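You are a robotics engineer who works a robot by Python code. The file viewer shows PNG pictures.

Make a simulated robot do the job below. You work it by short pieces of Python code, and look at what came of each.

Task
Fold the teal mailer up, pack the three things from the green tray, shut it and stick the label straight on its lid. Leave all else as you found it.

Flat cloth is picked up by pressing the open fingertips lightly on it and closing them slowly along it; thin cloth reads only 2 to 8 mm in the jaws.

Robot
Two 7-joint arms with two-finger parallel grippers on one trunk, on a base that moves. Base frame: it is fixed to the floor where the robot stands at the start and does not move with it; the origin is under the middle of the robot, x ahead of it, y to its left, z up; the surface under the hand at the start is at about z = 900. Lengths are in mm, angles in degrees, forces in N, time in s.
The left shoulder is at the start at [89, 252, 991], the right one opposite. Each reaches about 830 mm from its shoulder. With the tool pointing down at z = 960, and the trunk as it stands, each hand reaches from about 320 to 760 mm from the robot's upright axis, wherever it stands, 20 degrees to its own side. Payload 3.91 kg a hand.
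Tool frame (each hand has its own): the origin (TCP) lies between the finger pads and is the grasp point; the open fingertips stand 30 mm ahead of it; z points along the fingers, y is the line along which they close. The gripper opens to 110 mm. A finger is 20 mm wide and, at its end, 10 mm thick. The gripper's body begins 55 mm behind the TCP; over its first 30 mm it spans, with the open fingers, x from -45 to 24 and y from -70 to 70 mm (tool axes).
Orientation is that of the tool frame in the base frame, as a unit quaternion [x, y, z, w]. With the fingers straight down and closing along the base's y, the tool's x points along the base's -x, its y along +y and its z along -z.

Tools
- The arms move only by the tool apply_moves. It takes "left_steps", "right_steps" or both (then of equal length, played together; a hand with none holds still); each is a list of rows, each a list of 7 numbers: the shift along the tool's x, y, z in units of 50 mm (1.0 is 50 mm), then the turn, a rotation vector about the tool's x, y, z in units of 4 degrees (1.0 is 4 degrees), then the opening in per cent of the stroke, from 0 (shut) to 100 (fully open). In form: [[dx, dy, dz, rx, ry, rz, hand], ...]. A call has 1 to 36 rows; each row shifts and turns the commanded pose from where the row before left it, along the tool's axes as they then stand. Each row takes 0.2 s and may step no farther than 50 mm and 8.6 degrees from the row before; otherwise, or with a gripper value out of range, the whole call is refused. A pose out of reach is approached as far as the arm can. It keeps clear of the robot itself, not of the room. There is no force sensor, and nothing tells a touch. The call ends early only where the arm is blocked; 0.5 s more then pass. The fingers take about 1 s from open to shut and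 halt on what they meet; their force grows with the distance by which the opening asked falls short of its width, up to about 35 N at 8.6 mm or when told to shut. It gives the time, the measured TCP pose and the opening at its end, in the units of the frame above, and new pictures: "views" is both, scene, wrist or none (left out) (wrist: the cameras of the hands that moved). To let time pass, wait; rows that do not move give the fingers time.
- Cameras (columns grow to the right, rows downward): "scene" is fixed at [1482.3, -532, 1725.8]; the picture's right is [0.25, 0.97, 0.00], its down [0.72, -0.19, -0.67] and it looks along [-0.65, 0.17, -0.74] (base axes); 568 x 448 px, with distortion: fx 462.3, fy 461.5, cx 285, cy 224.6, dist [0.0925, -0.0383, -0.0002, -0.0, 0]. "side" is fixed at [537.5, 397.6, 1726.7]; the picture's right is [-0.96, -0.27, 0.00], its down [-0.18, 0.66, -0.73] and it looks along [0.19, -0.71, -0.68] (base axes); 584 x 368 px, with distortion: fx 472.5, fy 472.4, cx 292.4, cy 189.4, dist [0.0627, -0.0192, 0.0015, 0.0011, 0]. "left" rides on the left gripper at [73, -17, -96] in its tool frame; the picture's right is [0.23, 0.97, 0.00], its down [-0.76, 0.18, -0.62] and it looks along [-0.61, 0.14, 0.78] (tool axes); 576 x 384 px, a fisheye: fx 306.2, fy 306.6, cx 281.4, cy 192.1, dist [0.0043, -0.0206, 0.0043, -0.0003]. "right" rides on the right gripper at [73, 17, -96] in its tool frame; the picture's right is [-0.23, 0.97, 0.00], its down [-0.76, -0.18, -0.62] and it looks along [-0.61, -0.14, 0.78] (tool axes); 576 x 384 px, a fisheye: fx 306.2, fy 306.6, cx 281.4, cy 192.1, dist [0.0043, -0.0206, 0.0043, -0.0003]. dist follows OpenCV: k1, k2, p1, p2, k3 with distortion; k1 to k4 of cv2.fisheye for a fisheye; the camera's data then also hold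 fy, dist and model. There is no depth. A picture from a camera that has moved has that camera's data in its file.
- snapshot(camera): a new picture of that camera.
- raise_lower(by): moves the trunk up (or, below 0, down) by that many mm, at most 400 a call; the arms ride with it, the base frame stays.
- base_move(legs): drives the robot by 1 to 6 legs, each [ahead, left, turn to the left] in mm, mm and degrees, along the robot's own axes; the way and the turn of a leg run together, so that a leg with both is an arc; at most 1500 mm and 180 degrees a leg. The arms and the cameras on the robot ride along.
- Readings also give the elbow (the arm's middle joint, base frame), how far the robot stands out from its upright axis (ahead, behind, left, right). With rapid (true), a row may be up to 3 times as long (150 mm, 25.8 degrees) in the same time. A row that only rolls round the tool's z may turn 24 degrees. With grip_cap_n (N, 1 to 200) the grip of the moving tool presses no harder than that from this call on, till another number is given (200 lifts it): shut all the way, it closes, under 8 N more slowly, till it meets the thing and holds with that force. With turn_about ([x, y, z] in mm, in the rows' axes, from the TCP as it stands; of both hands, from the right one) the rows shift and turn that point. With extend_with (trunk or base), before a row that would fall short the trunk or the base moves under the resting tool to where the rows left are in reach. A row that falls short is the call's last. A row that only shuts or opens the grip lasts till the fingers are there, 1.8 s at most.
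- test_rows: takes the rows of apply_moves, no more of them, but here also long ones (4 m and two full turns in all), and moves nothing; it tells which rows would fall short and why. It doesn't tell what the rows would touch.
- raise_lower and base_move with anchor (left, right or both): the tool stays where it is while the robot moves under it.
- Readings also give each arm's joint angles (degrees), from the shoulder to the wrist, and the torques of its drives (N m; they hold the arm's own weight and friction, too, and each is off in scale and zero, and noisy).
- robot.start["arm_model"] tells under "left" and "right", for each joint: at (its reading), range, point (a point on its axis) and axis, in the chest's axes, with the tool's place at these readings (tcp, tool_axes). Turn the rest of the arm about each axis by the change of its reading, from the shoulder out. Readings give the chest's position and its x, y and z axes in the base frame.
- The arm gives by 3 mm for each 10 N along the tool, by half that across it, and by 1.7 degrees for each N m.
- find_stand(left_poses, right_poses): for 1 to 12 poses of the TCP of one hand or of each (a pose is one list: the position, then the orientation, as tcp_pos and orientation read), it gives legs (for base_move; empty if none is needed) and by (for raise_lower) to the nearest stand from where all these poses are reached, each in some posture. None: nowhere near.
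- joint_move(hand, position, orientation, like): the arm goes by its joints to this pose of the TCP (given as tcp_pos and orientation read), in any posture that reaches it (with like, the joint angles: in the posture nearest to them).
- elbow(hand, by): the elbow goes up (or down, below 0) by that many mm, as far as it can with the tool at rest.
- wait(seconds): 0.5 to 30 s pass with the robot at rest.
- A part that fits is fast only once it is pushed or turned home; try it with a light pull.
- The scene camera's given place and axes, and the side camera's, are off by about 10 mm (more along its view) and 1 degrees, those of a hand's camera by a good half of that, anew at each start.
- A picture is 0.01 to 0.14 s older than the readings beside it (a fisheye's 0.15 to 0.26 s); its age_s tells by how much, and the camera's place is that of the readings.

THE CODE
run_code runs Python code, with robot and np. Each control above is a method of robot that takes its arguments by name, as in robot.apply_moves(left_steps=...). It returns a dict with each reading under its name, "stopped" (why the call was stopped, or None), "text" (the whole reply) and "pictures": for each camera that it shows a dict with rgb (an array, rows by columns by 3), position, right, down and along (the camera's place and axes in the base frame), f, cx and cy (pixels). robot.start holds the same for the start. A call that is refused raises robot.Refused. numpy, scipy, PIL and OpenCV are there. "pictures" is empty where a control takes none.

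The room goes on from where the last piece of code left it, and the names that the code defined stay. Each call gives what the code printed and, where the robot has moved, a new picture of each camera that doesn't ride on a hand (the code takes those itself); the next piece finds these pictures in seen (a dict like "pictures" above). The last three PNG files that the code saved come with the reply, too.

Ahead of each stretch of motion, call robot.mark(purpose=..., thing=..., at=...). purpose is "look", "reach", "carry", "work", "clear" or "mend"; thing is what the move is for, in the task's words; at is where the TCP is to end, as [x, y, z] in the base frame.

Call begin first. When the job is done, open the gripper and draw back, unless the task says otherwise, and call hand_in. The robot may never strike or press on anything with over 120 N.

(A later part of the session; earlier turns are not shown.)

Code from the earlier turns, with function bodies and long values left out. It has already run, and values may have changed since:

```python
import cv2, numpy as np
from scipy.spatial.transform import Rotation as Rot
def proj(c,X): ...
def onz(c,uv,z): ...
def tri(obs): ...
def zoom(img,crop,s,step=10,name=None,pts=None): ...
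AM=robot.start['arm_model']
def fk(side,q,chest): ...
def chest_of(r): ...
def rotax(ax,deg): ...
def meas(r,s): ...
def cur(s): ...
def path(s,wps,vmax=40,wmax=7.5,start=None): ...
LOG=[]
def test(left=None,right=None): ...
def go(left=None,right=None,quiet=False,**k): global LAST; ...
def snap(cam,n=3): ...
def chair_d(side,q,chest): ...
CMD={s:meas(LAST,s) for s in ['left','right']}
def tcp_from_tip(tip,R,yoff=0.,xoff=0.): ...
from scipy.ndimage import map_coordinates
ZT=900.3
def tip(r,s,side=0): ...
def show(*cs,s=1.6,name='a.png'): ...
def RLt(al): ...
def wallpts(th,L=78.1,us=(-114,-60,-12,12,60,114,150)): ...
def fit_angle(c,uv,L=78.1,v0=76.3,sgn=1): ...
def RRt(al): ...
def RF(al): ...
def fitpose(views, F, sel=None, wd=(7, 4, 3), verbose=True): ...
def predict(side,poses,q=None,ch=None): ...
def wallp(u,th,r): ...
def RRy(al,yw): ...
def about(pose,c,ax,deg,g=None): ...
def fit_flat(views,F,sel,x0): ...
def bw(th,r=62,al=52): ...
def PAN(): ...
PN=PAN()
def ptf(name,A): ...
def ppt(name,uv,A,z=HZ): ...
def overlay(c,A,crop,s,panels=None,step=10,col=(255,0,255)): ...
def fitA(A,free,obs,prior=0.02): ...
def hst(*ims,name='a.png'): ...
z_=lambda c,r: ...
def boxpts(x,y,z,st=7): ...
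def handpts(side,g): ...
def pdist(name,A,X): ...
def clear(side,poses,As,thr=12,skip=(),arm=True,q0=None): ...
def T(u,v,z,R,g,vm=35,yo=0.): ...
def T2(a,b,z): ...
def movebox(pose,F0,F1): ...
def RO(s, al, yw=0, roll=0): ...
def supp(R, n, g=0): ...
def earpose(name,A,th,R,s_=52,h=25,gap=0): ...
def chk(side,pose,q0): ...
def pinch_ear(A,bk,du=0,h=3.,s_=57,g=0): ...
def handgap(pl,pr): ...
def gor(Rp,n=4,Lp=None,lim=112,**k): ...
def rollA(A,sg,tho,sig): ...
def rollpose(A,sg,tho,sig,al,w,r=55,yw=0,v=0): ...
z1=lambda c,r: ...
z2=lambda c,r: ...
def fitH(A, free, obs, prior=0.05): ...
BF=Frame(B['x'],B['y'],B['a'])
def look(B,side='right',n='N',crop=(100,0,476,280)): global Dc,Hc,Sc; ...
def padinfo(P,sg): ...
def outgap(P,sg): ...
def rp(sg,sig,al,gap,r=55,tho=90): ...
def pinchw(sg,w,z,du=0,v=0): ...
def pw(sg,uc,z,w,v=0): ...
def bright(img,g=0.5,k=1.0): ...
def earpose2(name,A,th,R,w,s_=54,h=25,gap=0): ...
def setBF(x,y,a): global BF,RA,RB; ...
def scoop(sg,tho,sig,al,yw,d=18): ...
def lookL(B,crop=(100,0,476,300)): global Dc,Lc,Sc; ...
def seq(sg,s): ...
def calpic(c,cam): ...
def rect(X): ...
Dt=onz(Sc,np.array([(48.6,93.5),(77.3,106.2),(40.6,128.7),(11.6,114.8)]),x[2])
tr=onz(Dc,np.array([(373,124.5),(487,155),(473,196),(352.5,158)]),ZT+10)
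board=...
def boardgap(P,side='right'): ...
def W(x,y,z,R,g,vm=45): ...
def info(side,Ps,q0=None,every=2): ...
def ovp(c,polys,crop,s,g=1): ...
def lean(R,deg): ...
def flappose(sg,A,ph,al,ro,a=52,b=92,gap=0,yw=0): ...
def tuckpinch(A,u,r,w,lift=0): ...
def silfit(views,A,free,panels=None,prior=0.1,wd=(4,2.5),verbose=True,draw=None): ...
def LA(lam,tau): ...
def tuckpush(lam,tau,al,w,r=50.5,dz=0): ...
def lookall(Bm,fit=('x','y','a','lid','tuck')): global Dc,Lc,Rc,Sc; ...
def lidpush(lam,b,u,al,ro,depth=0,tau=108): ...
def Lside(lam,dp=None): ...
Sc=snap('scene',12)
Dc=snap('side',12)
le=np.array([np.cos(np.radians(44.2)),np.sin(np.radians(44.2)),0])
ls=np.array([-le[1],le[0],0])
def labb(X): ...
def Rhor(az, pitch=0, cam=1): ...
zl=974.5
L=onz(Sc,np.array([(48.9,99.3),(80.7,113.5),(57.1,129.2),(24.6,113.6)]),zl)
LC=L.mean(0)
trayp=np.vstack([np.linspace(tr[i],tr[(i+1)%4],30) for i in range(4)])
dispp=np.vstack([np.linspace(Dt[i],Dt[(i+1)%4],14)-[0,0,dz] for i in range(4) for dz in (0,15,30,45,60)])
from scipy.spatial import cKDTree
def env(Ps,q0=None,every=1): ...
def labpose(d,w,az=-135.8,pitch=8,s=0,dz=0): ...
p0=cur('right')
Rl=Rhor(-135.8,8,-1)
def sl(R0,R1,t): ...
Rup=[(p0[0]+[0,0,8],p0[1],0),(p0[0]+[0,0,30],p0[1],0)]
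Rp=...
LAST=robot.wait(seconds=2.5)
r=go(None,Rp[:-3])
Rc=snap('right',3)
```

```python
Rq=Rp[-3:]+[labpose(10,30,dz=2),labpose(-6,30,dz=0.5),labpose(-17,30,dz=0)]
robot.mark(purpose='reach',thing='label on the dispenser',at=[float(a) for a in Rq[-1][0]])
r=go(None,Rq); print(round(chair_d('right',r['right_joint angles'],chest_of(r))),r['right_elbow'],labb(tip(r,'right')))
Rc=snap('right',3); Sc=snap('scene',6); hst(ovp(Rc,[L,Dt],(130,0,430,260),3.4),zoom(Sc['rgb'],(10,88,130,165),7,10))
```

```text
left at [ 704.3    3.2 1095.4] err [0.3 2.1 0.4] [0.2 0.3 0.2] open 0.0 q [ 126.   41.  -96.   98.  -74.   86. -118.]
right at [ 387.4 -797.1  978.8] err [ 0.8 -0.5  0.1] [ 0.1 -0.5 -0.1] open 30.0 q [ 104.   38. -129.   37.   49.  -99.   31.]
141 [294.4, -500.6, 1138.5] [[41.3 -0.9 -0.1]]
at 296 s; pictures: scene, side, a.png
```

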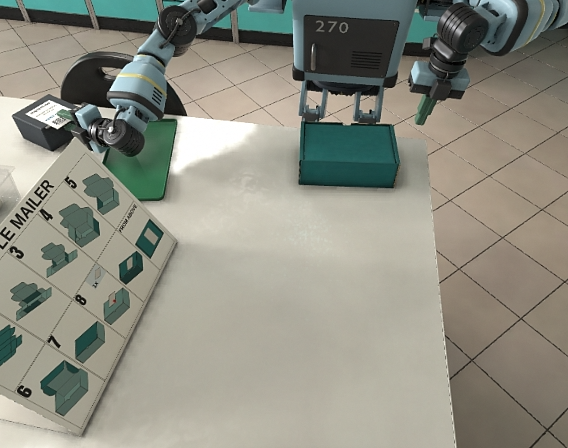

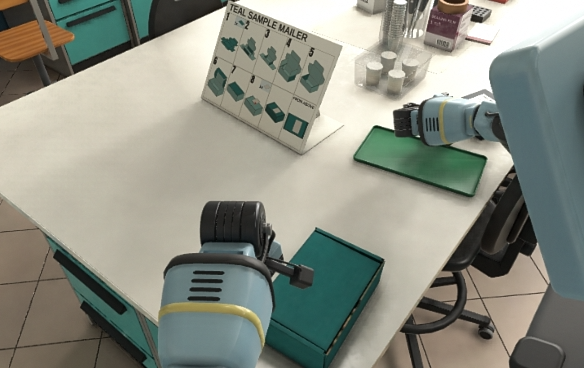

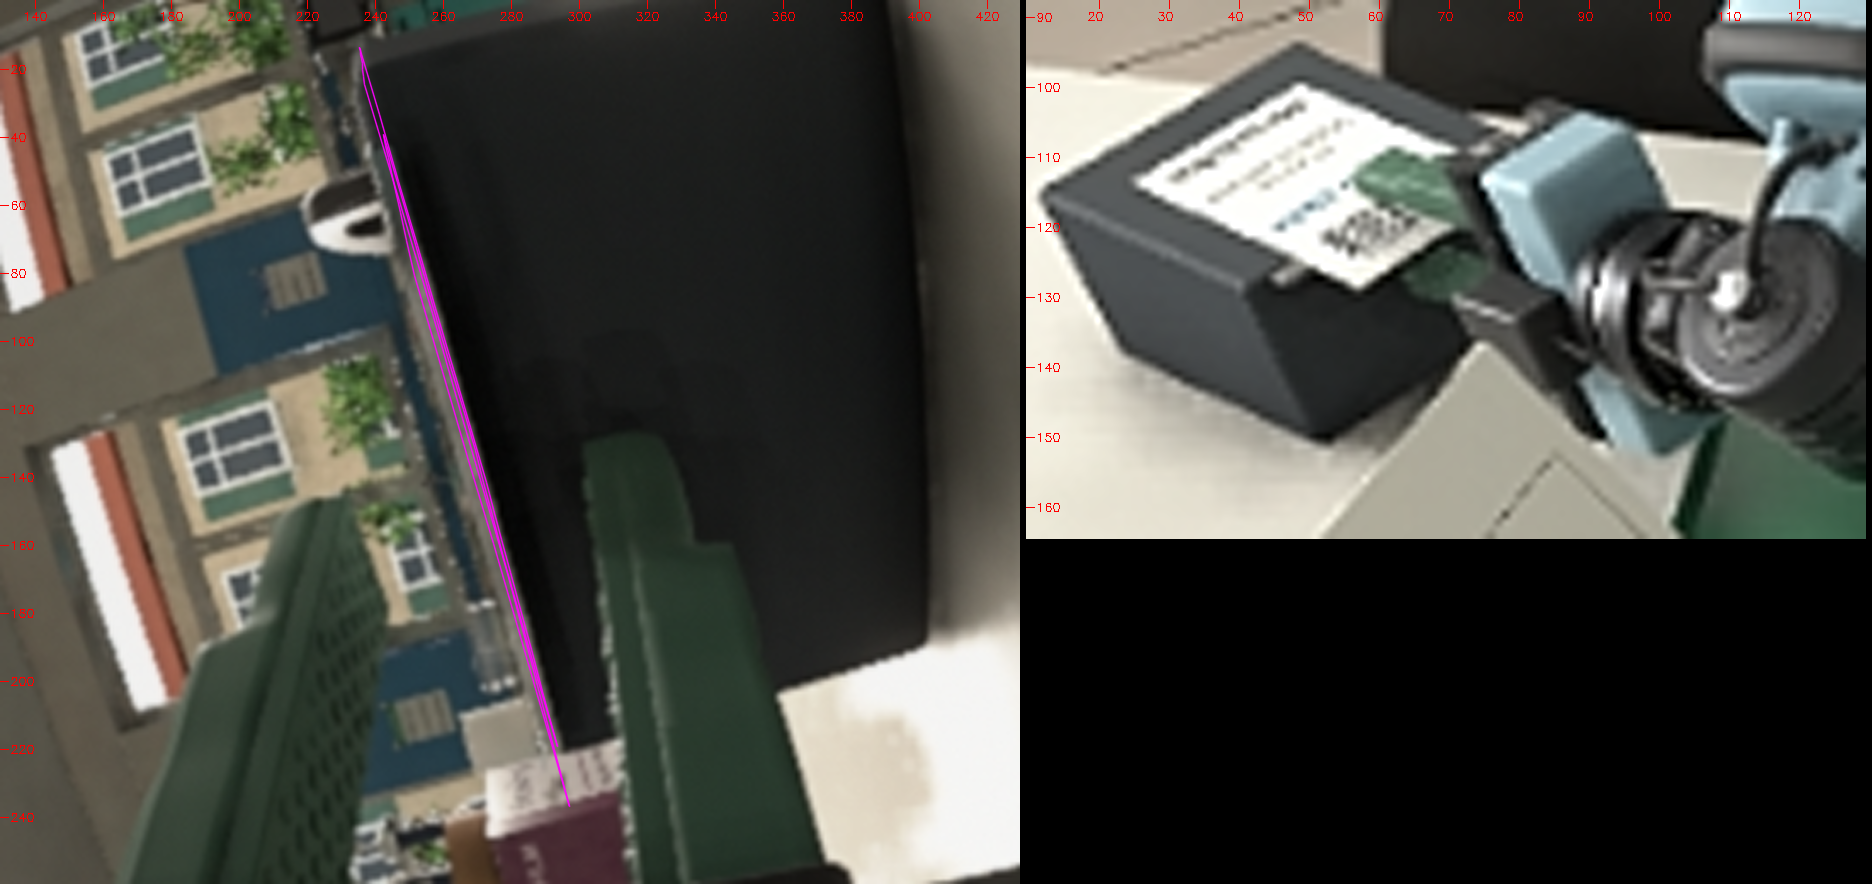

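```python
robot.mark(purpose='work',thing='label: peel it off the dispenser',at=[float(a) for a in labpose(3,0,dz=16)[0]])
r=go(None,[labpose(-17,0,dz=0.5)],grip_cap_n=25,quiet=True); print(r['right_opening'],labb(tip(r,'right'))); G0=meas(r,'right'); Sc0=snap('scene',6)
r=go(None,[labpose(-15,0,dz=4),labpose(-11,0,dz=8),labpose(-5,0,dz=12),labpose(3,0,dz=16)]); print(labb(tip(r,'right')),r['right_joint torques'])
Rc=snap('right',3); Sc=snap('scene',6); hst(zoom(Rc['rgb'],(130,0,430,260),3,20),np.vstack([zoom(Sc0['rgb'],(10,88,130,155),6.5,10),zoom(Sc['rgb'],(10,88,130,155),6.5,10)]))
```

```text
0.1 [[41.9 -1.3  3.3]]
left at [ 703.5    2.3 1095.7] err [-0.5  1.2  0.7] [0.2 0.3 0.2] open 0.0 q [ 127.   41.  -96.   98.  -74.   86. -118.]
right at [ 402.1 -783.   993.6] err [ 1.2 -0.4 -1.1] [-0.  -0.  -0.2] open 0.0 q [ 106.   38. -128.   40.   48. -102.   31.]
[[61.6 -1.  14.9]] [18.34, 1.0, 3.08, -3.44, -0.8, -0.57, 0.0]
at 299 s; pictures: scene, side, a.png
```

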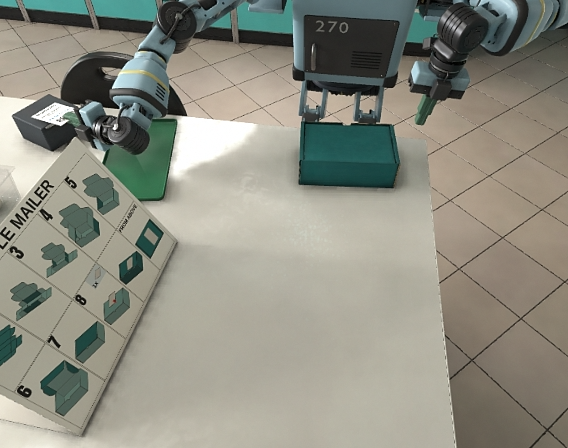

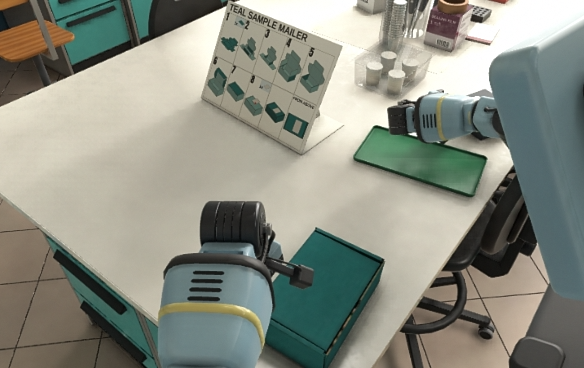

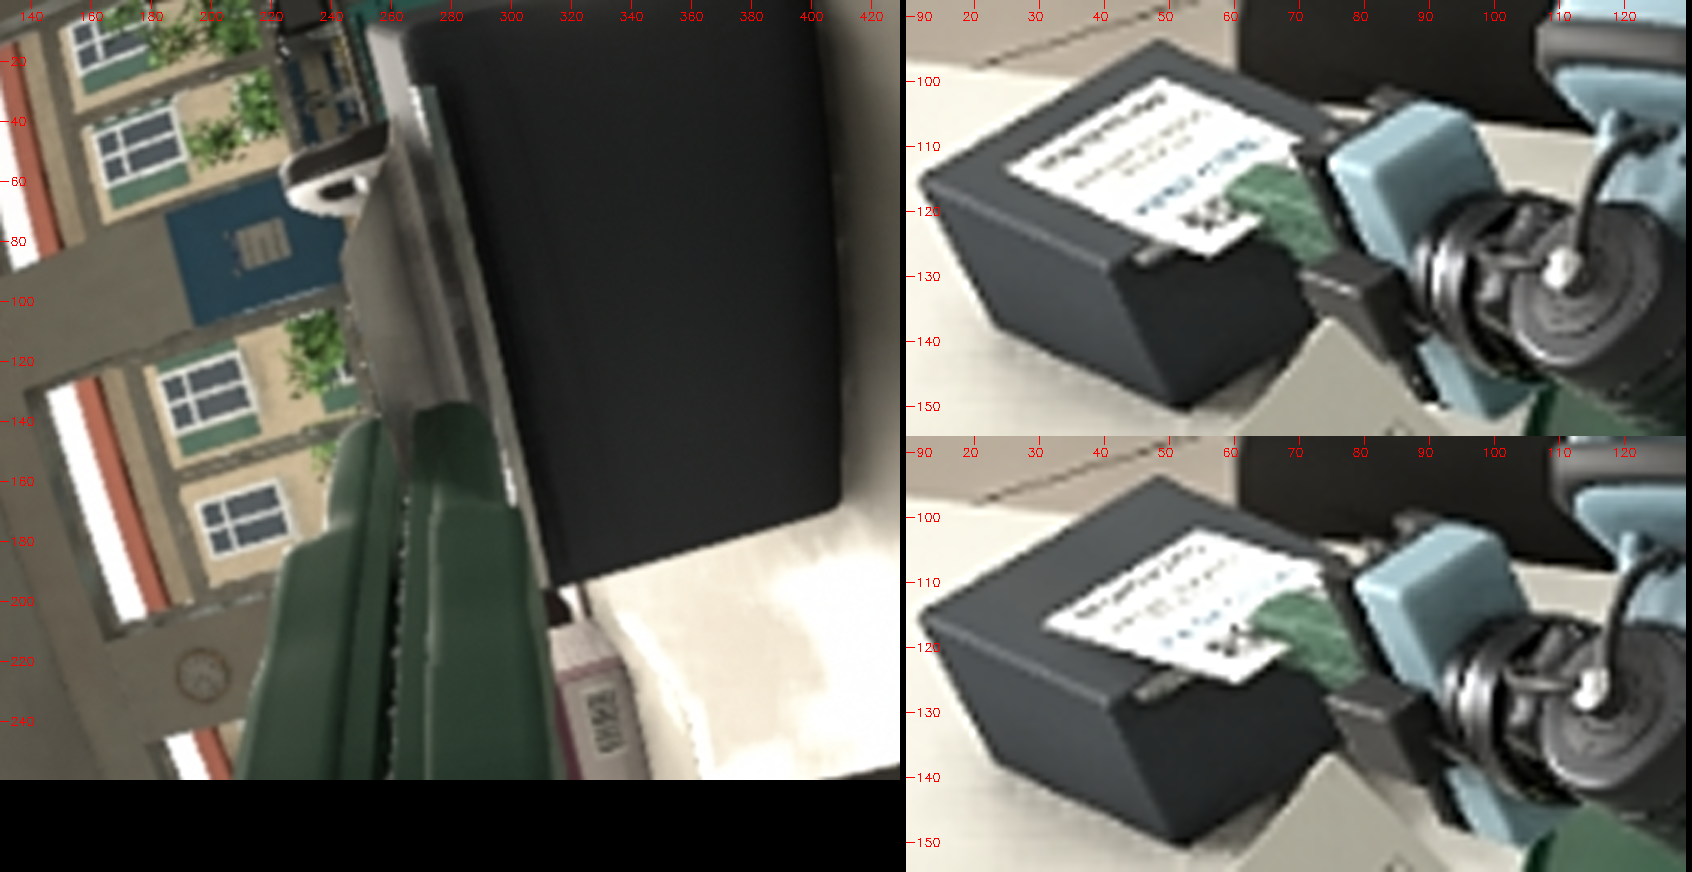

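```python
AZ=BF.a-90; UT=-19; PIT=9
def labbox(h=0,dv=0,w=0,du=0,dyaw=0,pit=PIT):
    R=Rhor(AZ+dyaw,pit,-1); far=BF.w(UT+du,-60.5+dv,81+h)
    return (tcp_from_tip(far-R[:,2]*100.5,R),R,w)
def Wh(x,y,z,az,pit=8,vm=45): R=Rhor(az,pit,-1); return (tcp_from_tip([x,y,z],R),R,0,vm)
Rp=path('right',[labpose(25,0,dz=42)+(22,),Wh(440,-700,1040,-122,12),Wh(480,-540,1050,-88,14),Wh(535,-350,1048,-50,12),labbox(38,0,du=-45,dyaw=-6)+(45,),labbox(14)+(26,)])
qs=env(Rp+[labbox(0)],every=2); clear('right',Rp+[labbox(0),labbox(0,w=6)],LA(91,90),thr=6)
print([np.round(BF.b(P[0]+P[1][:,2]*130)).tolist() for P in Rp[-6:]])
Lp=path('left',[T(60,-42,150,RO(1,6),0,30),T(UT+4,-47,122,RO(1,4),0,25)])
Lp=[cur('left')]*(len(Rp)-len(Lp))+Lp; print(len(Rp),min(handgap(a,b) for a,b in zip(Lp[-8:],Rp[-8:])))
rt=test(Lp,Rp+[labbox(0)])
```

```text
0 [ 109   38 -129   43   48 -105   31] mg 10 chair 165 table 59 tray 49 disp 52 board 134 elb [ 300 -504 1163]
2 [ 115   41 -129   59   47 -111   35] mg 4 chair 182 table 82 tray 84 disp 98 board 146 elb [ 287 -513 1194]
4 [ 121   43 -128   78   46 -116   39] mg -1 chair 203 table 102 tray 98 disp 161 board 186 elb [ 276 -518 1221]
6 [ 125   45 -128   98   43 -119   43] mg -4 chair 214 table 107 tray 99 disp 213 board 237 elb [ 264 -523 1236]
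8 [ 127   44 -128  113   41 -121   45] mg -6 chair 224 table 112 tray 128 disp 271 board 275 elb [ 268 -519 1246]
10 [ 127   40 -127  123   38 -122   47] mg -7 chair 242 table 114 tray 143 disp 331 board 288 elb [ 287 -507 1251]
12 [ 127   34 -127  130   34 -122   48] mg -7 chair 260 table 112 tray 178 disp 391 board 311 elb [ 315 -488 1254]
14 [ 126   27 -126  134   31 -122   49] mg -7 chair 285 table 110 tray 226 disp 454 board 345 elb [ 346 -461 1256]
16 [ 125   18 -126  136   27 -122   48] mg -7 chair 311 table 105 tray 278 disp 502 board 388 elb [ 382 -420 1254]
18 [ 124    7 -125  134   22 -119   47] mg -4 chair 335 table 96 tray 325 disp 555 board 406 elb [ 415 -366 1250]
20 [ 123    0 -126  130   17 -115   46] mg 0 chair 347 table 80 tray 356 disp 592 board 423 elb [ 432 -328 1242]
22 [ 120   -3 -130  127   14 -113   47] mg 2 chair 348 table 54 tray 361 disp 602 board 426 elb [ 438 -313 1225]
2 [('joint', 6, 4)]
3 [('joint', 6, 1)]
4 [('joint', 6, -1)]
5 [('joint', 6, -3)]
6 [('joint', 6, -4)]
7 [('joint', 6, -5)]
8 [('joint', 6, -6)]
9 [('joint', 6, -6)]
10 [('joint', 6, -7)]
11 [('joint', 6, -7)]
12 [('joint', 6, -7)]
13 [('joint', 6, -7)]
14 [('joint', 6, -7)]
15 [('joint', 6, -7)]
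16 [('joint', 6, -7)]
17 [('joint', 6, -6)]
18 [('joint', 6, -4)]
19 [('joint', 6, -2)]
20 [('joint', 6, 0)]
21 [('joint', 6, 2)]
22 [('joint', 6, 2)]
23 [('f+', 'front', 5), ('f+', 'lid', 4), ('f+', 'tuck', 5), ('joint', 6, 2)]
[[-230.0, -59.0, 125.0], [-175.0, -61.0, 123.0], [-120.0, -61.0, 121.0], [-64.0, -60.0, 119.0], [-41.0, -60.0, 107.0], [-19.0, -60.0, 95.0]]
22 75
every row is in reach
at 299 s; pictures: scene, side
```

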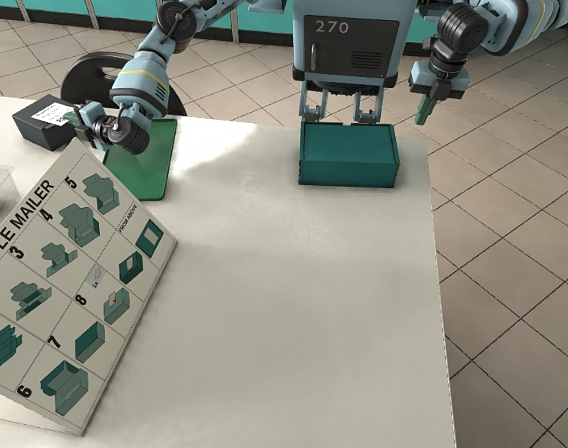

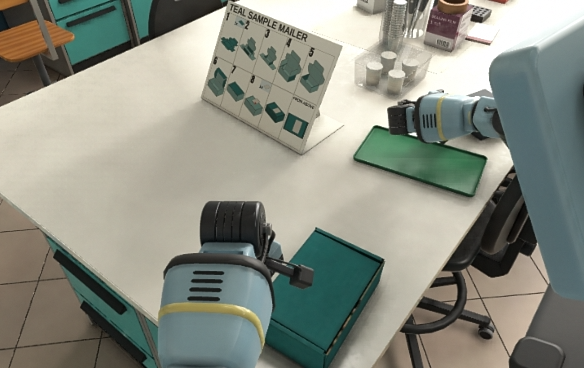

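```python
Rp=path('right',[labpose(22,0,dz=45,pitch=14)+(22,),Wh(432,-705,1062,-120,25),Wh(478,-545,1075,-84,33),Wh(540,-355,1072,-48,30),labbox(36,0,du=-45,dyaw=-6,pit=17)+(45,),labbox(14)+(26,)])
qs=env(Rp+[labbox(0)],every=2)
print([int((P[0]+P[1][:,2]*130)[2]) for P in Rp])
Lp=path('left',[T(60,-42,150,RO(1,6),0,30),T(UT+4,-47,122,RO(1,4),0,25)])
Lp=[cur('left')]*(len(Rp)-len(Lp))+Lp; g=min(handgap(a,b) for a,b in zip(Lp[-8:],Rp[-8:])); print(len(Rp),g)
```

```text
0 [ 110   40 -128   45   49 -104   31] mg 11 chair 166 table 65 tray 55 disp 52 board 134 elb [ 294 -509 1170]
2 [ 120   46 -126   64   50 -109   33] mg 6 chair 186 table 105 tray 105 disp 99 board 152 elb [ 266 -525 1212]
4 [ 128   50 -123   84   51 -112   34] mg 3 chair 211 table 146 tray 142 disp 163 board 202 elb [ 236 -534 1243]
6 [ 132   53 -122  102   50 -112   34] mg 3 chair 220 table 157 tray 148 disp 215 board 241 elb [ 218 -538 1255]
8 [ 134   54 -119  116   51 -111   33] mg 4 chair 229 table 163 tray 154 disp 272 board 274 elb [ 213 -538 1263]
10 [ 134   50 -117  126   50 -109   34] mg 6 chair 246 table 166 tray 168 disp 337 board 287 elb [ 229 -530 1272]
12 [ 134   43 -116  133   48 -108   35] mg 7 chair 264 table 164 tray 208 disp 411 board 317 elb [ 266 -512 1280]
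14 [ 133   35 -114  136   46 -105   35] mg 8 chair 287 table 163 tray 265 disp 477 board 359 elb [ 306 -484 1287]
16 [ 129   21 -115  137   37 -108   40] mg 7 chair 317 table 140 tray 316 disp 529 board 401 elb [ 368 -429 1278]
18 [ 126    7 -118  133   27 -110   41] mg 5 chair 341 table 117 tray 359 disp 585 board 414 elb [ 414 -362 1266]
20 [ 121   -2 -128  129   15 -113   46] mg 2 chair 348 table 68 tray 364 disp 602 board 426 elb [ 436 -318 1234]
21 [ 120   -3 -129  127   13 -113   47] mg 2 chair 347 table 54 tray 361 disp 602 board 425 elb [ 438 -315 1224]
[985, 995, 1003, 1011, 1019, 1019, 1019, 1020, 1020, 1020, 1020, 1021, 1021, 1021, 1022, 1020, 1019, 1018, 1017, 1006, 995]
21 63
at 299 s; pictures: none, as the robot has not moved
```

```python
robot.mark(purpose='carry',thing='label onto the lid of the teal mailer',at=[float(a) for a in Rp[-1][0]])
r=go(Lp,Rp); print(np.round(BF.b(tip(r,'right')),1),np.round(BF.b(tip(r,'left')),1),r['chest position'])
def labmodel(r):
    p,R=meas(r,'right'); return np.array([p+R@np.array([x,0,z]) for x,z in [(-39,13.5),(39,13.5),(39,130.5),(-39,130.5)]])
def lidpoly(lam=91): return ppt('lid',PN['lid'][3],LA(lam,90),z=0)
Sc=snap('scene',6); Dc=snap('side',6); Lc=snap('left',3); Rc=snap('right',2)
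hst(ovp(Lc,[labmodel(r),lidpoly()],(0,0,576,300),2.8))
hst(ovp(Sc,[labmodel(r),lidpoly()],(280,80,420,200),5),ovp(Rc,[labmodel(r),lidpoly()],(130,0,430,260),2.4),name='b.png')
```

```text
left at [ 669.6 -163.4 1051.7] err [-1.1 -0.2 -0.5] [-0.1 -0.   0. ] open 0.0 q [ 122.   12.  -98.   77.  -77.   83. -111.]
right at [ 557.4 -134.2 1016.1] err [-1.2  0.7  0.4] [-0.3 -0.3  0.2] open 0.0 q [ 121.   -2. -128.  128.   14. -113.   46.]
[-18.6  40.1 111.3] [-15.5 -46.  121.5] [195.8, 14.9, 1198.7]
at 304 s; pictures: scene, side, a.png, b.png
```

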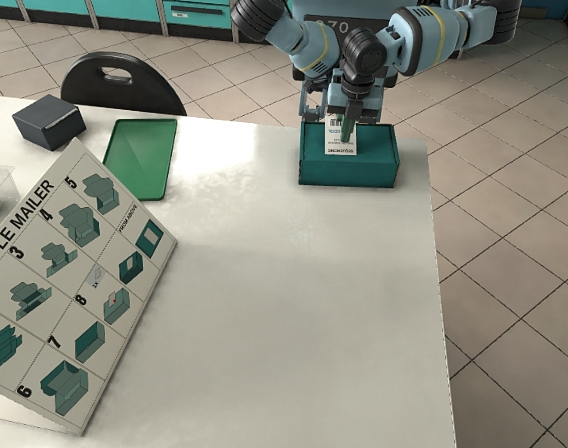

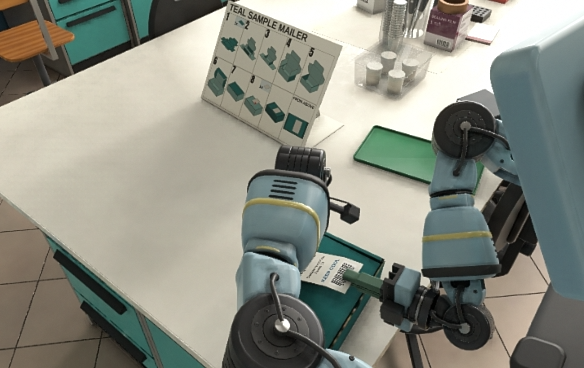

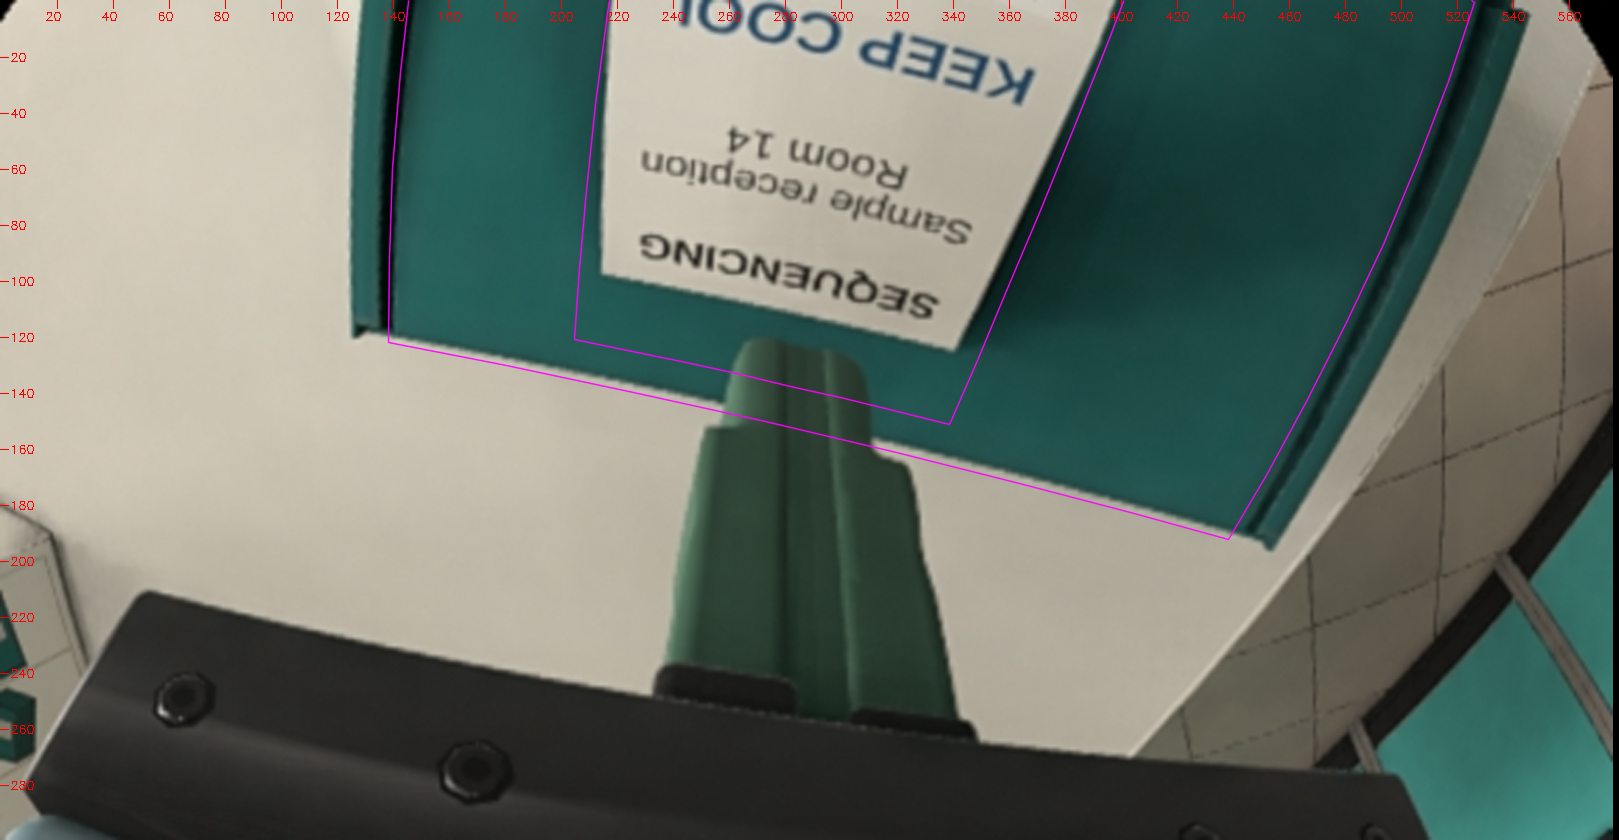

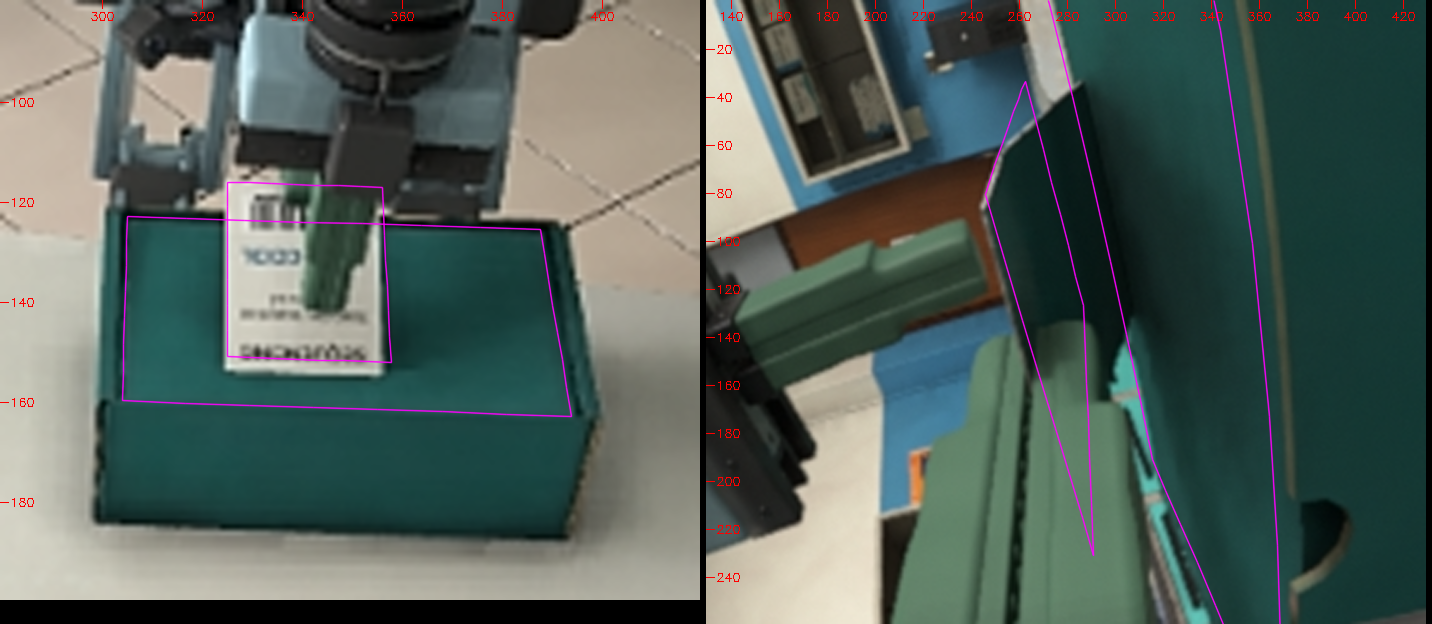

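```python
for nm,obs in (('far right',[(Lc,(214,97)),(Sc,(324.4,153.8)),(Rc,(286,34))]),('far left',[(Lc,(341,124.5)),(Sc,(356.0,154.7))])):
    x,e=tri(obs); print(nm,np.round(BF.b(x),1),np.round(e,1))
def edgefit(c,p0,p1,z,ch=0,n=25,w=5):
    img=c['rgb'][...,ch].astype(float); p0=np.array(p0,float); p1=np.array(p1,float); X0,X1=onz(c,np.array([p0,p1]),z); out=[]
    for t in np.linspace(.06,.94,n):
        X=X0+(X1-X0)*t; p=proj(c,X[None])[0]; d=proj(c,(X+(X1-X0)*.01)[None])[0]-p; nn=np.array([d[1],-d[0]])/np.linalg.norm(d)
        ts=np.arange(-w,w+.01,.25); q=p+ts[:,None]*nn; pr=map_coordinates(img,[q[:,1],q[:,0]],order=1); g=np.abs(np.gradient(pr)); k=g.argmax()
        if np.ptp(pr)<60: continue
        lo,hi=max(0,k-6),k+7; ww=g[lo:hi]**2; out.append(p+nn*(ts[lo:hi]@ww/ww.sum()))
    Y=np.array([BF.b(x) for x in onz(c,np.array(out),z)])[:,:2]
    for it in range(3):
        m=Y.mean(0); d=np.linalg.svd(Y-m)[2][0]; res=(Y-m)@np.array([-d[1],d[0]]); Y=Y[np.abs(res)<=max(2*res.std(),0.15)]
    return np.round(m,1),round((np.degrees(np.arctan2(d[1],d[0]))+45)%90-45,2),len(Y),round(res.std(),2)
print('label far edge',edgefit(Lc,(214,97),(341,124.5),ZT+82)); print('lid back edge',edgefit(Lc,(138,119),(440,190),ZT+81.5))
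print('scene label far',edgefit(Sc,(324.4,153.8),(356,154.7),ZT+82,w=3)); print('scene box foot',edgefit(Sc,(299,184),(392,187.5),ZT,w=3))
```

```text
far right [-56.2 -50.5  80.9] [0.9 1.5 2.3]
far left [ 19.9 -49.5  79.9] [0.7 0.7]
label far edge (array([-18.6, -49.6]), np.float64(0.91), 24, np.float64(0.08))
lid back edge (array([  2.1, -75.1]), np.float64(0.13), 20, np.float64(0.07))
scene label far (array([-15.8, -52.4]), np.float64(-0.05), 20, np.float64(0.55))
scene box foot (array([  4.9, -77.7]), np.float64(-0.04), 23, np.float64(0.32))
at 304 s; pictures: none, as the robot has not moved
```

```python
def zlid(v): return 80-0.042*(v+40)
def Lpress(v,dz,w=0,u=-18.5,ro=5): return T(u,v,zlid(v)+dz+10*np.sin(np.radians(ro)),RO(1,0,0,ro),w)[:3]
p0=cur('right'); Rr=rotax([0,0,1],-0.5)@p0[1]
Rp=[(p0[0]+[0,0,-4]+BF.v*1,Rr,0),(p0[0]+[0,0,-8]+BF.v*2,Rr,0),(p0[0]+[0,0,-12]+BF.v*3,Rr,0)]
Lp=[Lpress(-41,30),Lpress(-38,19),Lpress(-36,10),Lpress(-35,4),Lpress(-35,0),Lpress(-35,-4)]
print(min(handgap(a,Rp[-1]) for a in Lp))
robot.mark(purpose='work',thing='label: press its far end onto the lid',at=[float(a) for a in Lp[-1][0]])
r=go(Lp,Rp); print(np.round(BF.b(tip(r,'right')),1),np.round(BF.b(tip(r,'left')),1))
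Sc=snap('scene',6); Dc=snap('side',6); Lc=snap('left',3); Rc=snap('right',2)
hst(zoom(Lc['rgb'],(60,0,560,300),1.9,20),zoom(bright(Rc['rgb'],.7),(180,0,400,260),2.4,20))
hst(zoom(Sc['rgb'],(280,80,420,200),5),zoom(Dc['rgb'],(280,220,410,340),5),name='b.png')
```

```text
66
left at [ 659.  -165.3 1011.7] err [-1.1  0.5  4.9] [-0.2 -0.1  0.2] open 0.0 q [ 118.    8. -100.   73.  -76.   85. -112.]
right at [ 554.8 -133.9 1003.7] err [-1.   0.1 -0. ] [-0.2 -0.2  0.1] open 0.0 q [ 119.   -3. -129.  127.   14. -114.   46.]
[-19.4  42.7  98.8] [-18.4 -33.9  81.5]
at 305 s; pictures: scene, side, a.png, b.png
```

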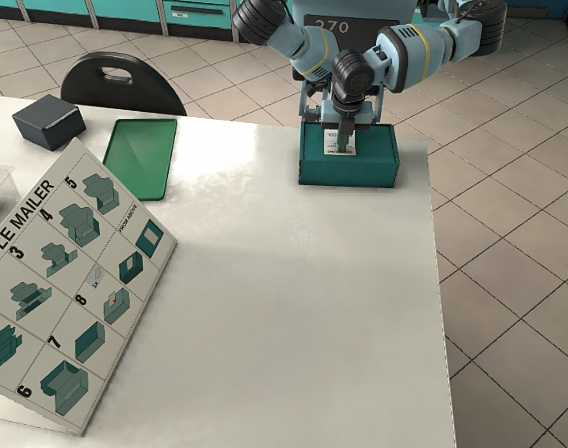

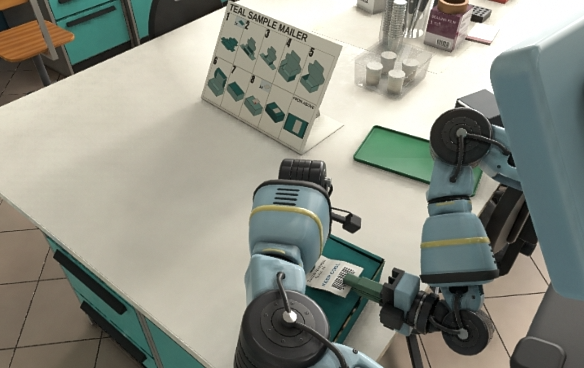

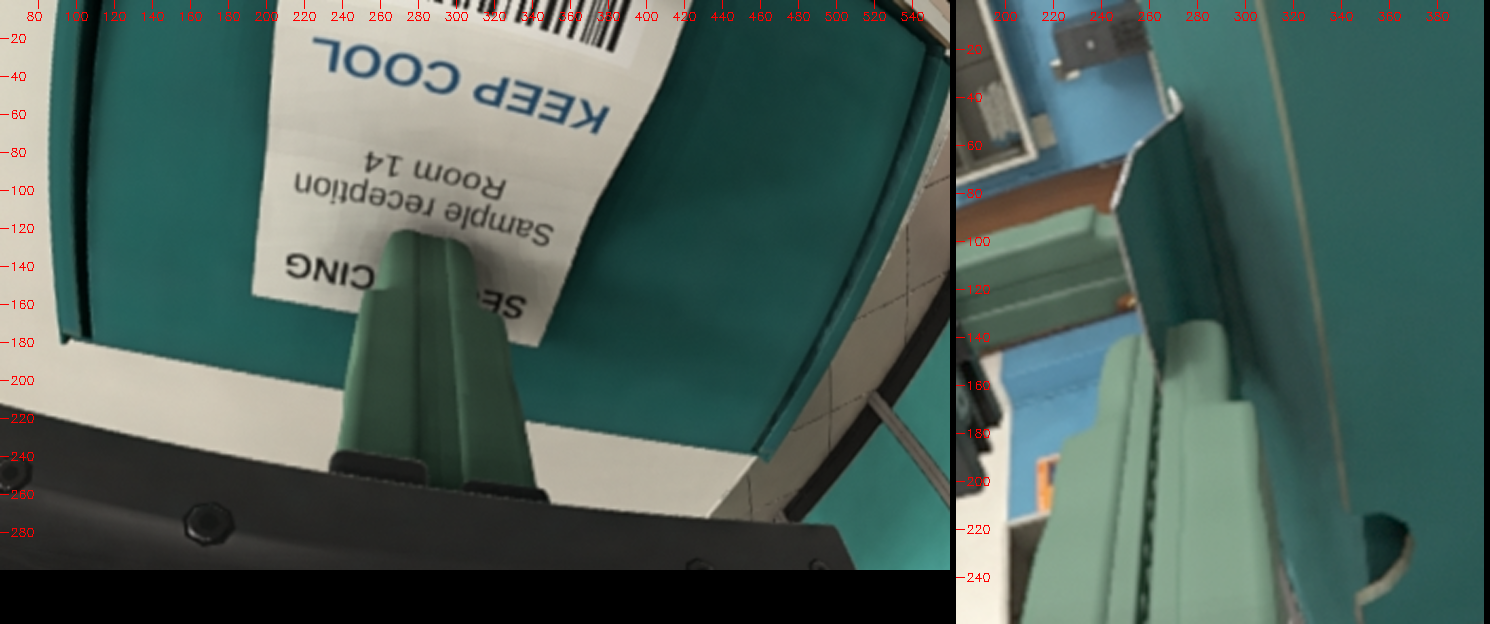

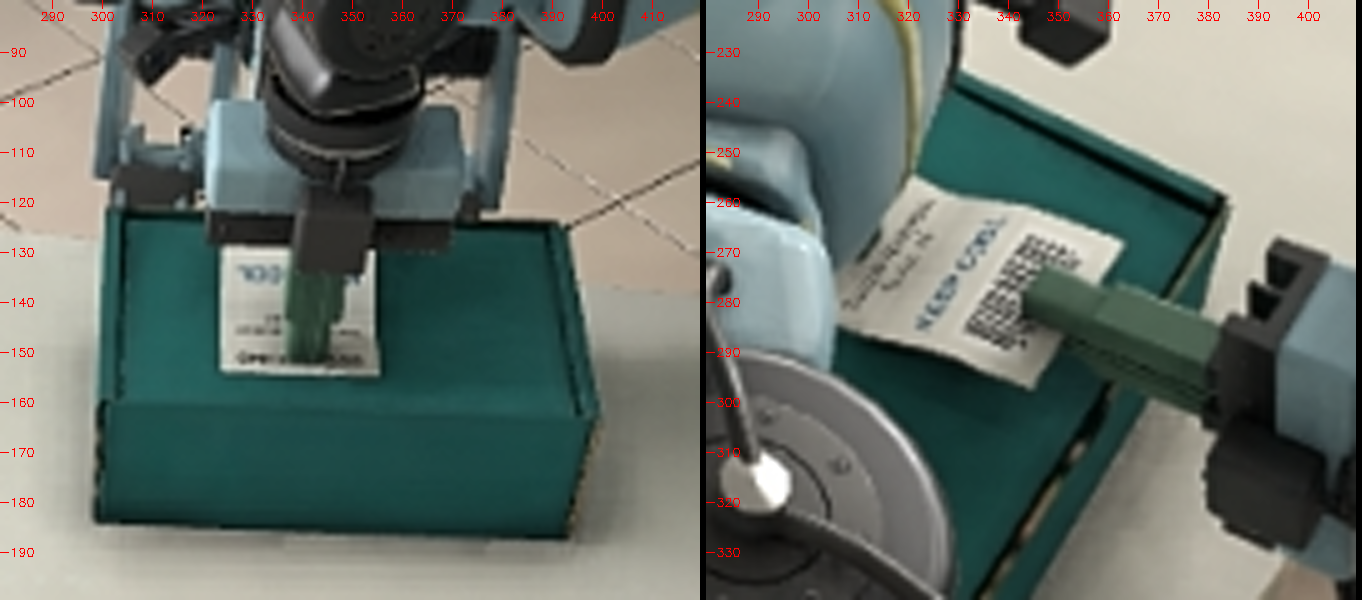

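```python
print('label far edge',edgefit(Lc,(193,155),(240,163),ZT+81,n=12),edgefit(Lc,(193,155),(343,181.5),ZT+81)); print('lid back edge',edgefit(Lc,(107,179),(455,238),ZT+81.5))
p0=cur('right'); R15=Rhor(AZ,15,-1)
Rp=[(p0[0],p0[1],7),(p0[0]+BF.v*10+[0,0,0.5],p0[1],7),(p0[0]+BF.v*24+[0,0,1],p0[1],7),(p0[0]+BF.v*42+[0,0,0],p0[1],7)]
robot.mark(purpose='clear',thing='label',at=[float(a) for a in Rp[-1][0]])
go(None,Rp,quiet=True)
Rp=[T(-20,93,84,Rhor(AZ,12,-1),0)[:3],T(-21,92,66,R15,0)[:3],T(-22,82,60,R15,0)[:3]]
robot.mark(purpose='reach',thing='teal mailer: back the front wall',at=[float(a) for a in Rp[-1][0]])
clear('right',Rp,LA(92,90),thr=8)
r=go(None,Rp); print(np.round(BF.b(tip(r,'right')),1),np.round(BF.b(tip(r,'left')),1))
Sc=snap('scene',6); Dc=snap('side',6); Lc=snap('left',3); Rc=snap('right',2)
hst(zoom(Lc['rgb'],(60,0,560,300),1.9,20),zoom(Dc['rgb'],(280,220,410,340),5))
```

```text
label far edge (array([-45.7, -51.9]), np.float64(0.31), 12, np.float64(0.08)) (array([-31. , -51.8]), np.float64(0.46), 10, np.float64(0.05))
lid back edge (array([  3.9, -76.3]), np.float64(0.21), 19, np.float64(0.1))
0 [('joint', 6, -2)]
1 [('joint', 6, 1)]
2 [('f+', 'front', 4), ('f-', 'front', 1), ('f-', 'lid', 8), ('f-', 'tuck', 6), ('joint', 6, 3)]
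left at [ 661.5 -164.8 1010. ] err [1.4 1.  3.2] [-0.2 -0.4  0.3] open 0.0 q [ 118.    8. -100.   73.  -76.   85. -112.]
right at [ 526.9 -128.   968.8] err [ 9.8 -2.8  0.7] [ 0.2 -0.4  0.2] open 0.2 q [ 124.  -13. -136.  130.   26. -110.   63.]
[-21.6  71.7  60.9] [-17.2 -36.3  79.8]
at 308 s; pictures: scene, side, a.png
```

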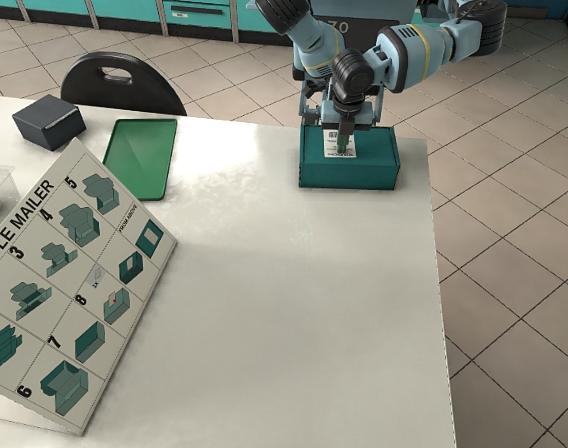

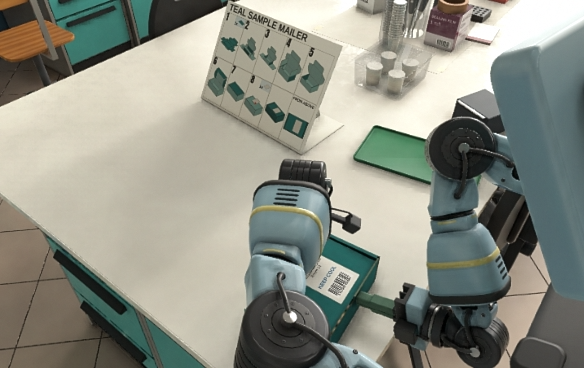

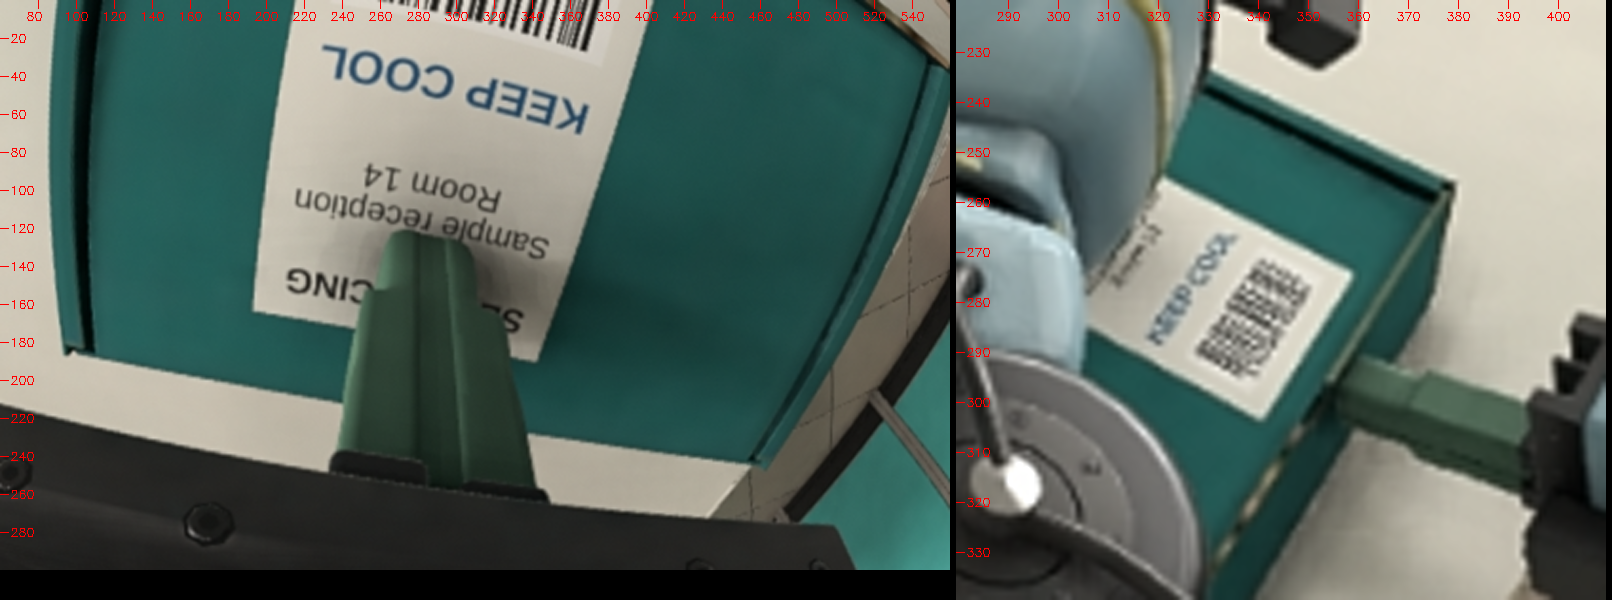

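```python
for x in LOG[-2:]: print(x['text'][:900]); print('--')
B=silfit([Sc,Dc],LA(92,90),['x','y','a'])
setBF(B['x'],B['y'],B['a']); print(np.round(BF.b(tip(LAST,'right')),1),np.round(BF.b(tip(LAST,'left')),1))
print('label far edge',edgefit(Lc,(193,164),(343,190),ZT+81)); print('lid back edge',edgefit(Lc,(107,186),(455,244),ZT+81.5))
print('label sides',edgefit(Lc,(193,164),(213,2),ZT+79.5),edgefit(Lc,(343,190),(405,2),ZT+79.5))
print('near corners',[np.round(BF.b(x),1) for x in onz(Dc,np.array([(359,274),(341,303.5)]),ZT+77)])
```

```text
clock: 307.0
left_tcp_pos: [659.2, -165.6, 1011.4]
left_orientation: [0.148, 0.988, 0.005, -0.041]
left_opening: 0.0
left_joint angles: [118.1, 8.5, -99.9, 73.1, -75.9, 85.4, -111.7]
left_joint torques: [16.97, 0.81, 4.8, -0.3, -0.07, -0.19, 0.12]
left_elbow: [621.9, 134.4, 1230.0]
right_tcp_pos: [527.1, -125.8, 1006.7]
right_orientation: [-0.449, 0.612, -0.526, 0.384]
right_opening: 8.0
right_joint angles: [128.2, -14.0, -134.4, 131.2, 27.1, -115.2, 63.1]
right_joint torques: [12.06, 3.0, 4.36, 0.28, -0.35, -0.78, -0.07]
right_elbow: [441.7, -249.1, 1266.6]
right hand out of reach, approached as far as the arm can: row 4 (row 4: the arm would meet the robot's body; short by 12.0 mm and 0.0 degrees)
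right joints allow a turn about the tool's z of: [110.0, 0.0]
trunk travel left (down, up): [-449.0, 65.0]
robot x, y, heading: [167.1, 23.3, -22.2]
stands out: [595.0, 280.0, 343.0, 319.0]
c
--
clock: 307.9
left_tcp_pos: [661.5, -164.8, 1010.0]
left_orientation: [0.147, 0.988, 0.005, -0.039]
left_opening: 0.0
left_joint angles: [118.1, 8.5, -100.0, 73.1, -76.1, 85.2, -111.7]
left_joint torques: [16.34, -0.39, 4.91, 0.06, 0.79, 0.37, 0.04]
left_elbow: [621.9, 134.4, 1230.0]
right_tcp_pos: [526.9, -128.0, 968.8]
right_orientation: [-0.469, 0.637, -0.49, 0.365]
right_opening: 0.2
right_joint angles: [124.5, -12.7, -136.4, 129.5, 25.5, -110.3, 62.8]
right_joint torques: [12.53, 3.27, 3.3, -0.57, 0.07, -0.25, -0.07]
right_elbow: [444.8, -262.3, 1245.2]
right joints allow a turn about the tool's z of: [130.0, 0.0]
trunk travel left (down, up): [-449.0, 65.0]
robot x, y, heading: [167.1, 23.4, -22.2]
stands out: [594.0, 280.0, 343.0, 318.0]
chest position: [195.7, 14.4, 1198.4]
chest axes: [[0.8656, -0.3548, -0.3535], [0.3792, 0.9253, 0.0], [0.3271, -0.134, 0.9354]]
--
{'x': 638.4, 'y': -139.8, 'a': 73.3} [313, 90] rms px 0.82
[-20.9  81.1  60.9] [-17.3 -27.   79.8]
label far edge (array([-31.6, -47.6]), np.float64(-0.03), 10, np.float64(0.07))
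lid back edge (array([ -0.4, -72.3]), np.float64(-0.08), 16, np.float64(0.05))
label sides (array([-58. ,  -9.9]), np.float64(-0.28), 25, np.float64(0.07)) (array([19. ,  1.5]), np.float64(1.09), 24, np.float64(0.05))
near corners [array([-60.2,  61.8,  77. ]), array([16.4, 63.2, 77. ])]
at 308 s; pictures: none, as the robot has not moved
```

```python
CMD['right']=(meas(LAST,'right')[0].copy(),CMD['right'][1])
def zlid(v): return 78.9-0.05*(v-10+37)
Lp=[Lpress(v,-4.5,u=-20) for v in (-19,-8,3,14,25,36,47,55,60)]
g=min(handgap(a,cur('right')) for a in Lp); print(g); clear('left',Lp,LA(92.5,90),thr=3,skip=[('f','lid')])
if g>15:
    robot.mark(purpose='work',thing='label: smooth it down along the middle',at=[float(a) for a in Lp[-1][0]])
    r=go(Lp); print(r['text'].count('short'),np.round(BF.b(tip(r,'right')),1),np.round(BF.b(tip(r,'left')),1))
    Sc=snap('scene',6); Dc=snap('side',6); Lc=snap('left',3); Rc=snap('right',2)
    hst(zoom(Lc['rgb'],(60,0,560,300),1.9,20),zoom(Sc['rgb'],(280,80,420,200),5))
```

```text
11
8 [('f+', 'tuck', 2), ('f-', 'tuck', 2)]
at 308 s; pictures: none, as the robot has not moved
```

```python
def bodygap(pl,pr):
    a=np.vstack([v for k,v in handpts('left',pl[2]).items() if k[0]!='f'])@pl[1].T+pl[0]; b=np.vstack(list(handpts('right',pr[2]).values()))@pr[1].T+pr[0]
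    return round(cKDTree(a).query(b)[0].min())
Lp=[Lpress(v,-4.5,u=-20) for v in (-19,-8,3,14,25,36,46,53,58)]
g=min(bodygap(a,cur('right')) for a in Lp); print(g)
if g>25:
    robot.mark(purpose='work',thing='label: smooth it down along the middle',at=[float(a) for a in Lp[-1][0]])
    r=go(Lp); print(r['text'].count('short'),np.round(BF.b(tip(r,'right')),1),np.round(BF.b(tip(r,'left')),1))
    Sc=snap('scene',6); Dc=snap('side',6); Lc=snap('left',3); Rc=snap('right',2)
    hst(zoom(Lc['rgb'],(60,0,560,300),1.9,20),zoom(Sc['rgb'],(280,80,420,200),5))
```

```text
55
left at [ 581.7 -142.6 1007.8] err [2.1 0.4 6.6] [-0.5 -0.8 -0.2] open 0.0 q [ 121.   13. -101.   94.  -77.   81.  -96.]
right at [ 527.1 -128.8  967.8] err [ 0.2 -0.8 -1. ] [0.1 0.1 0. ] open 0.2 q [ 125.  -13. -136.  130.   26. -110.   64.]
0 [-21.7  80.8  59.7] [-19.1  55.6  77.6]
at 310 s; pictures: scene, side, a.png
```

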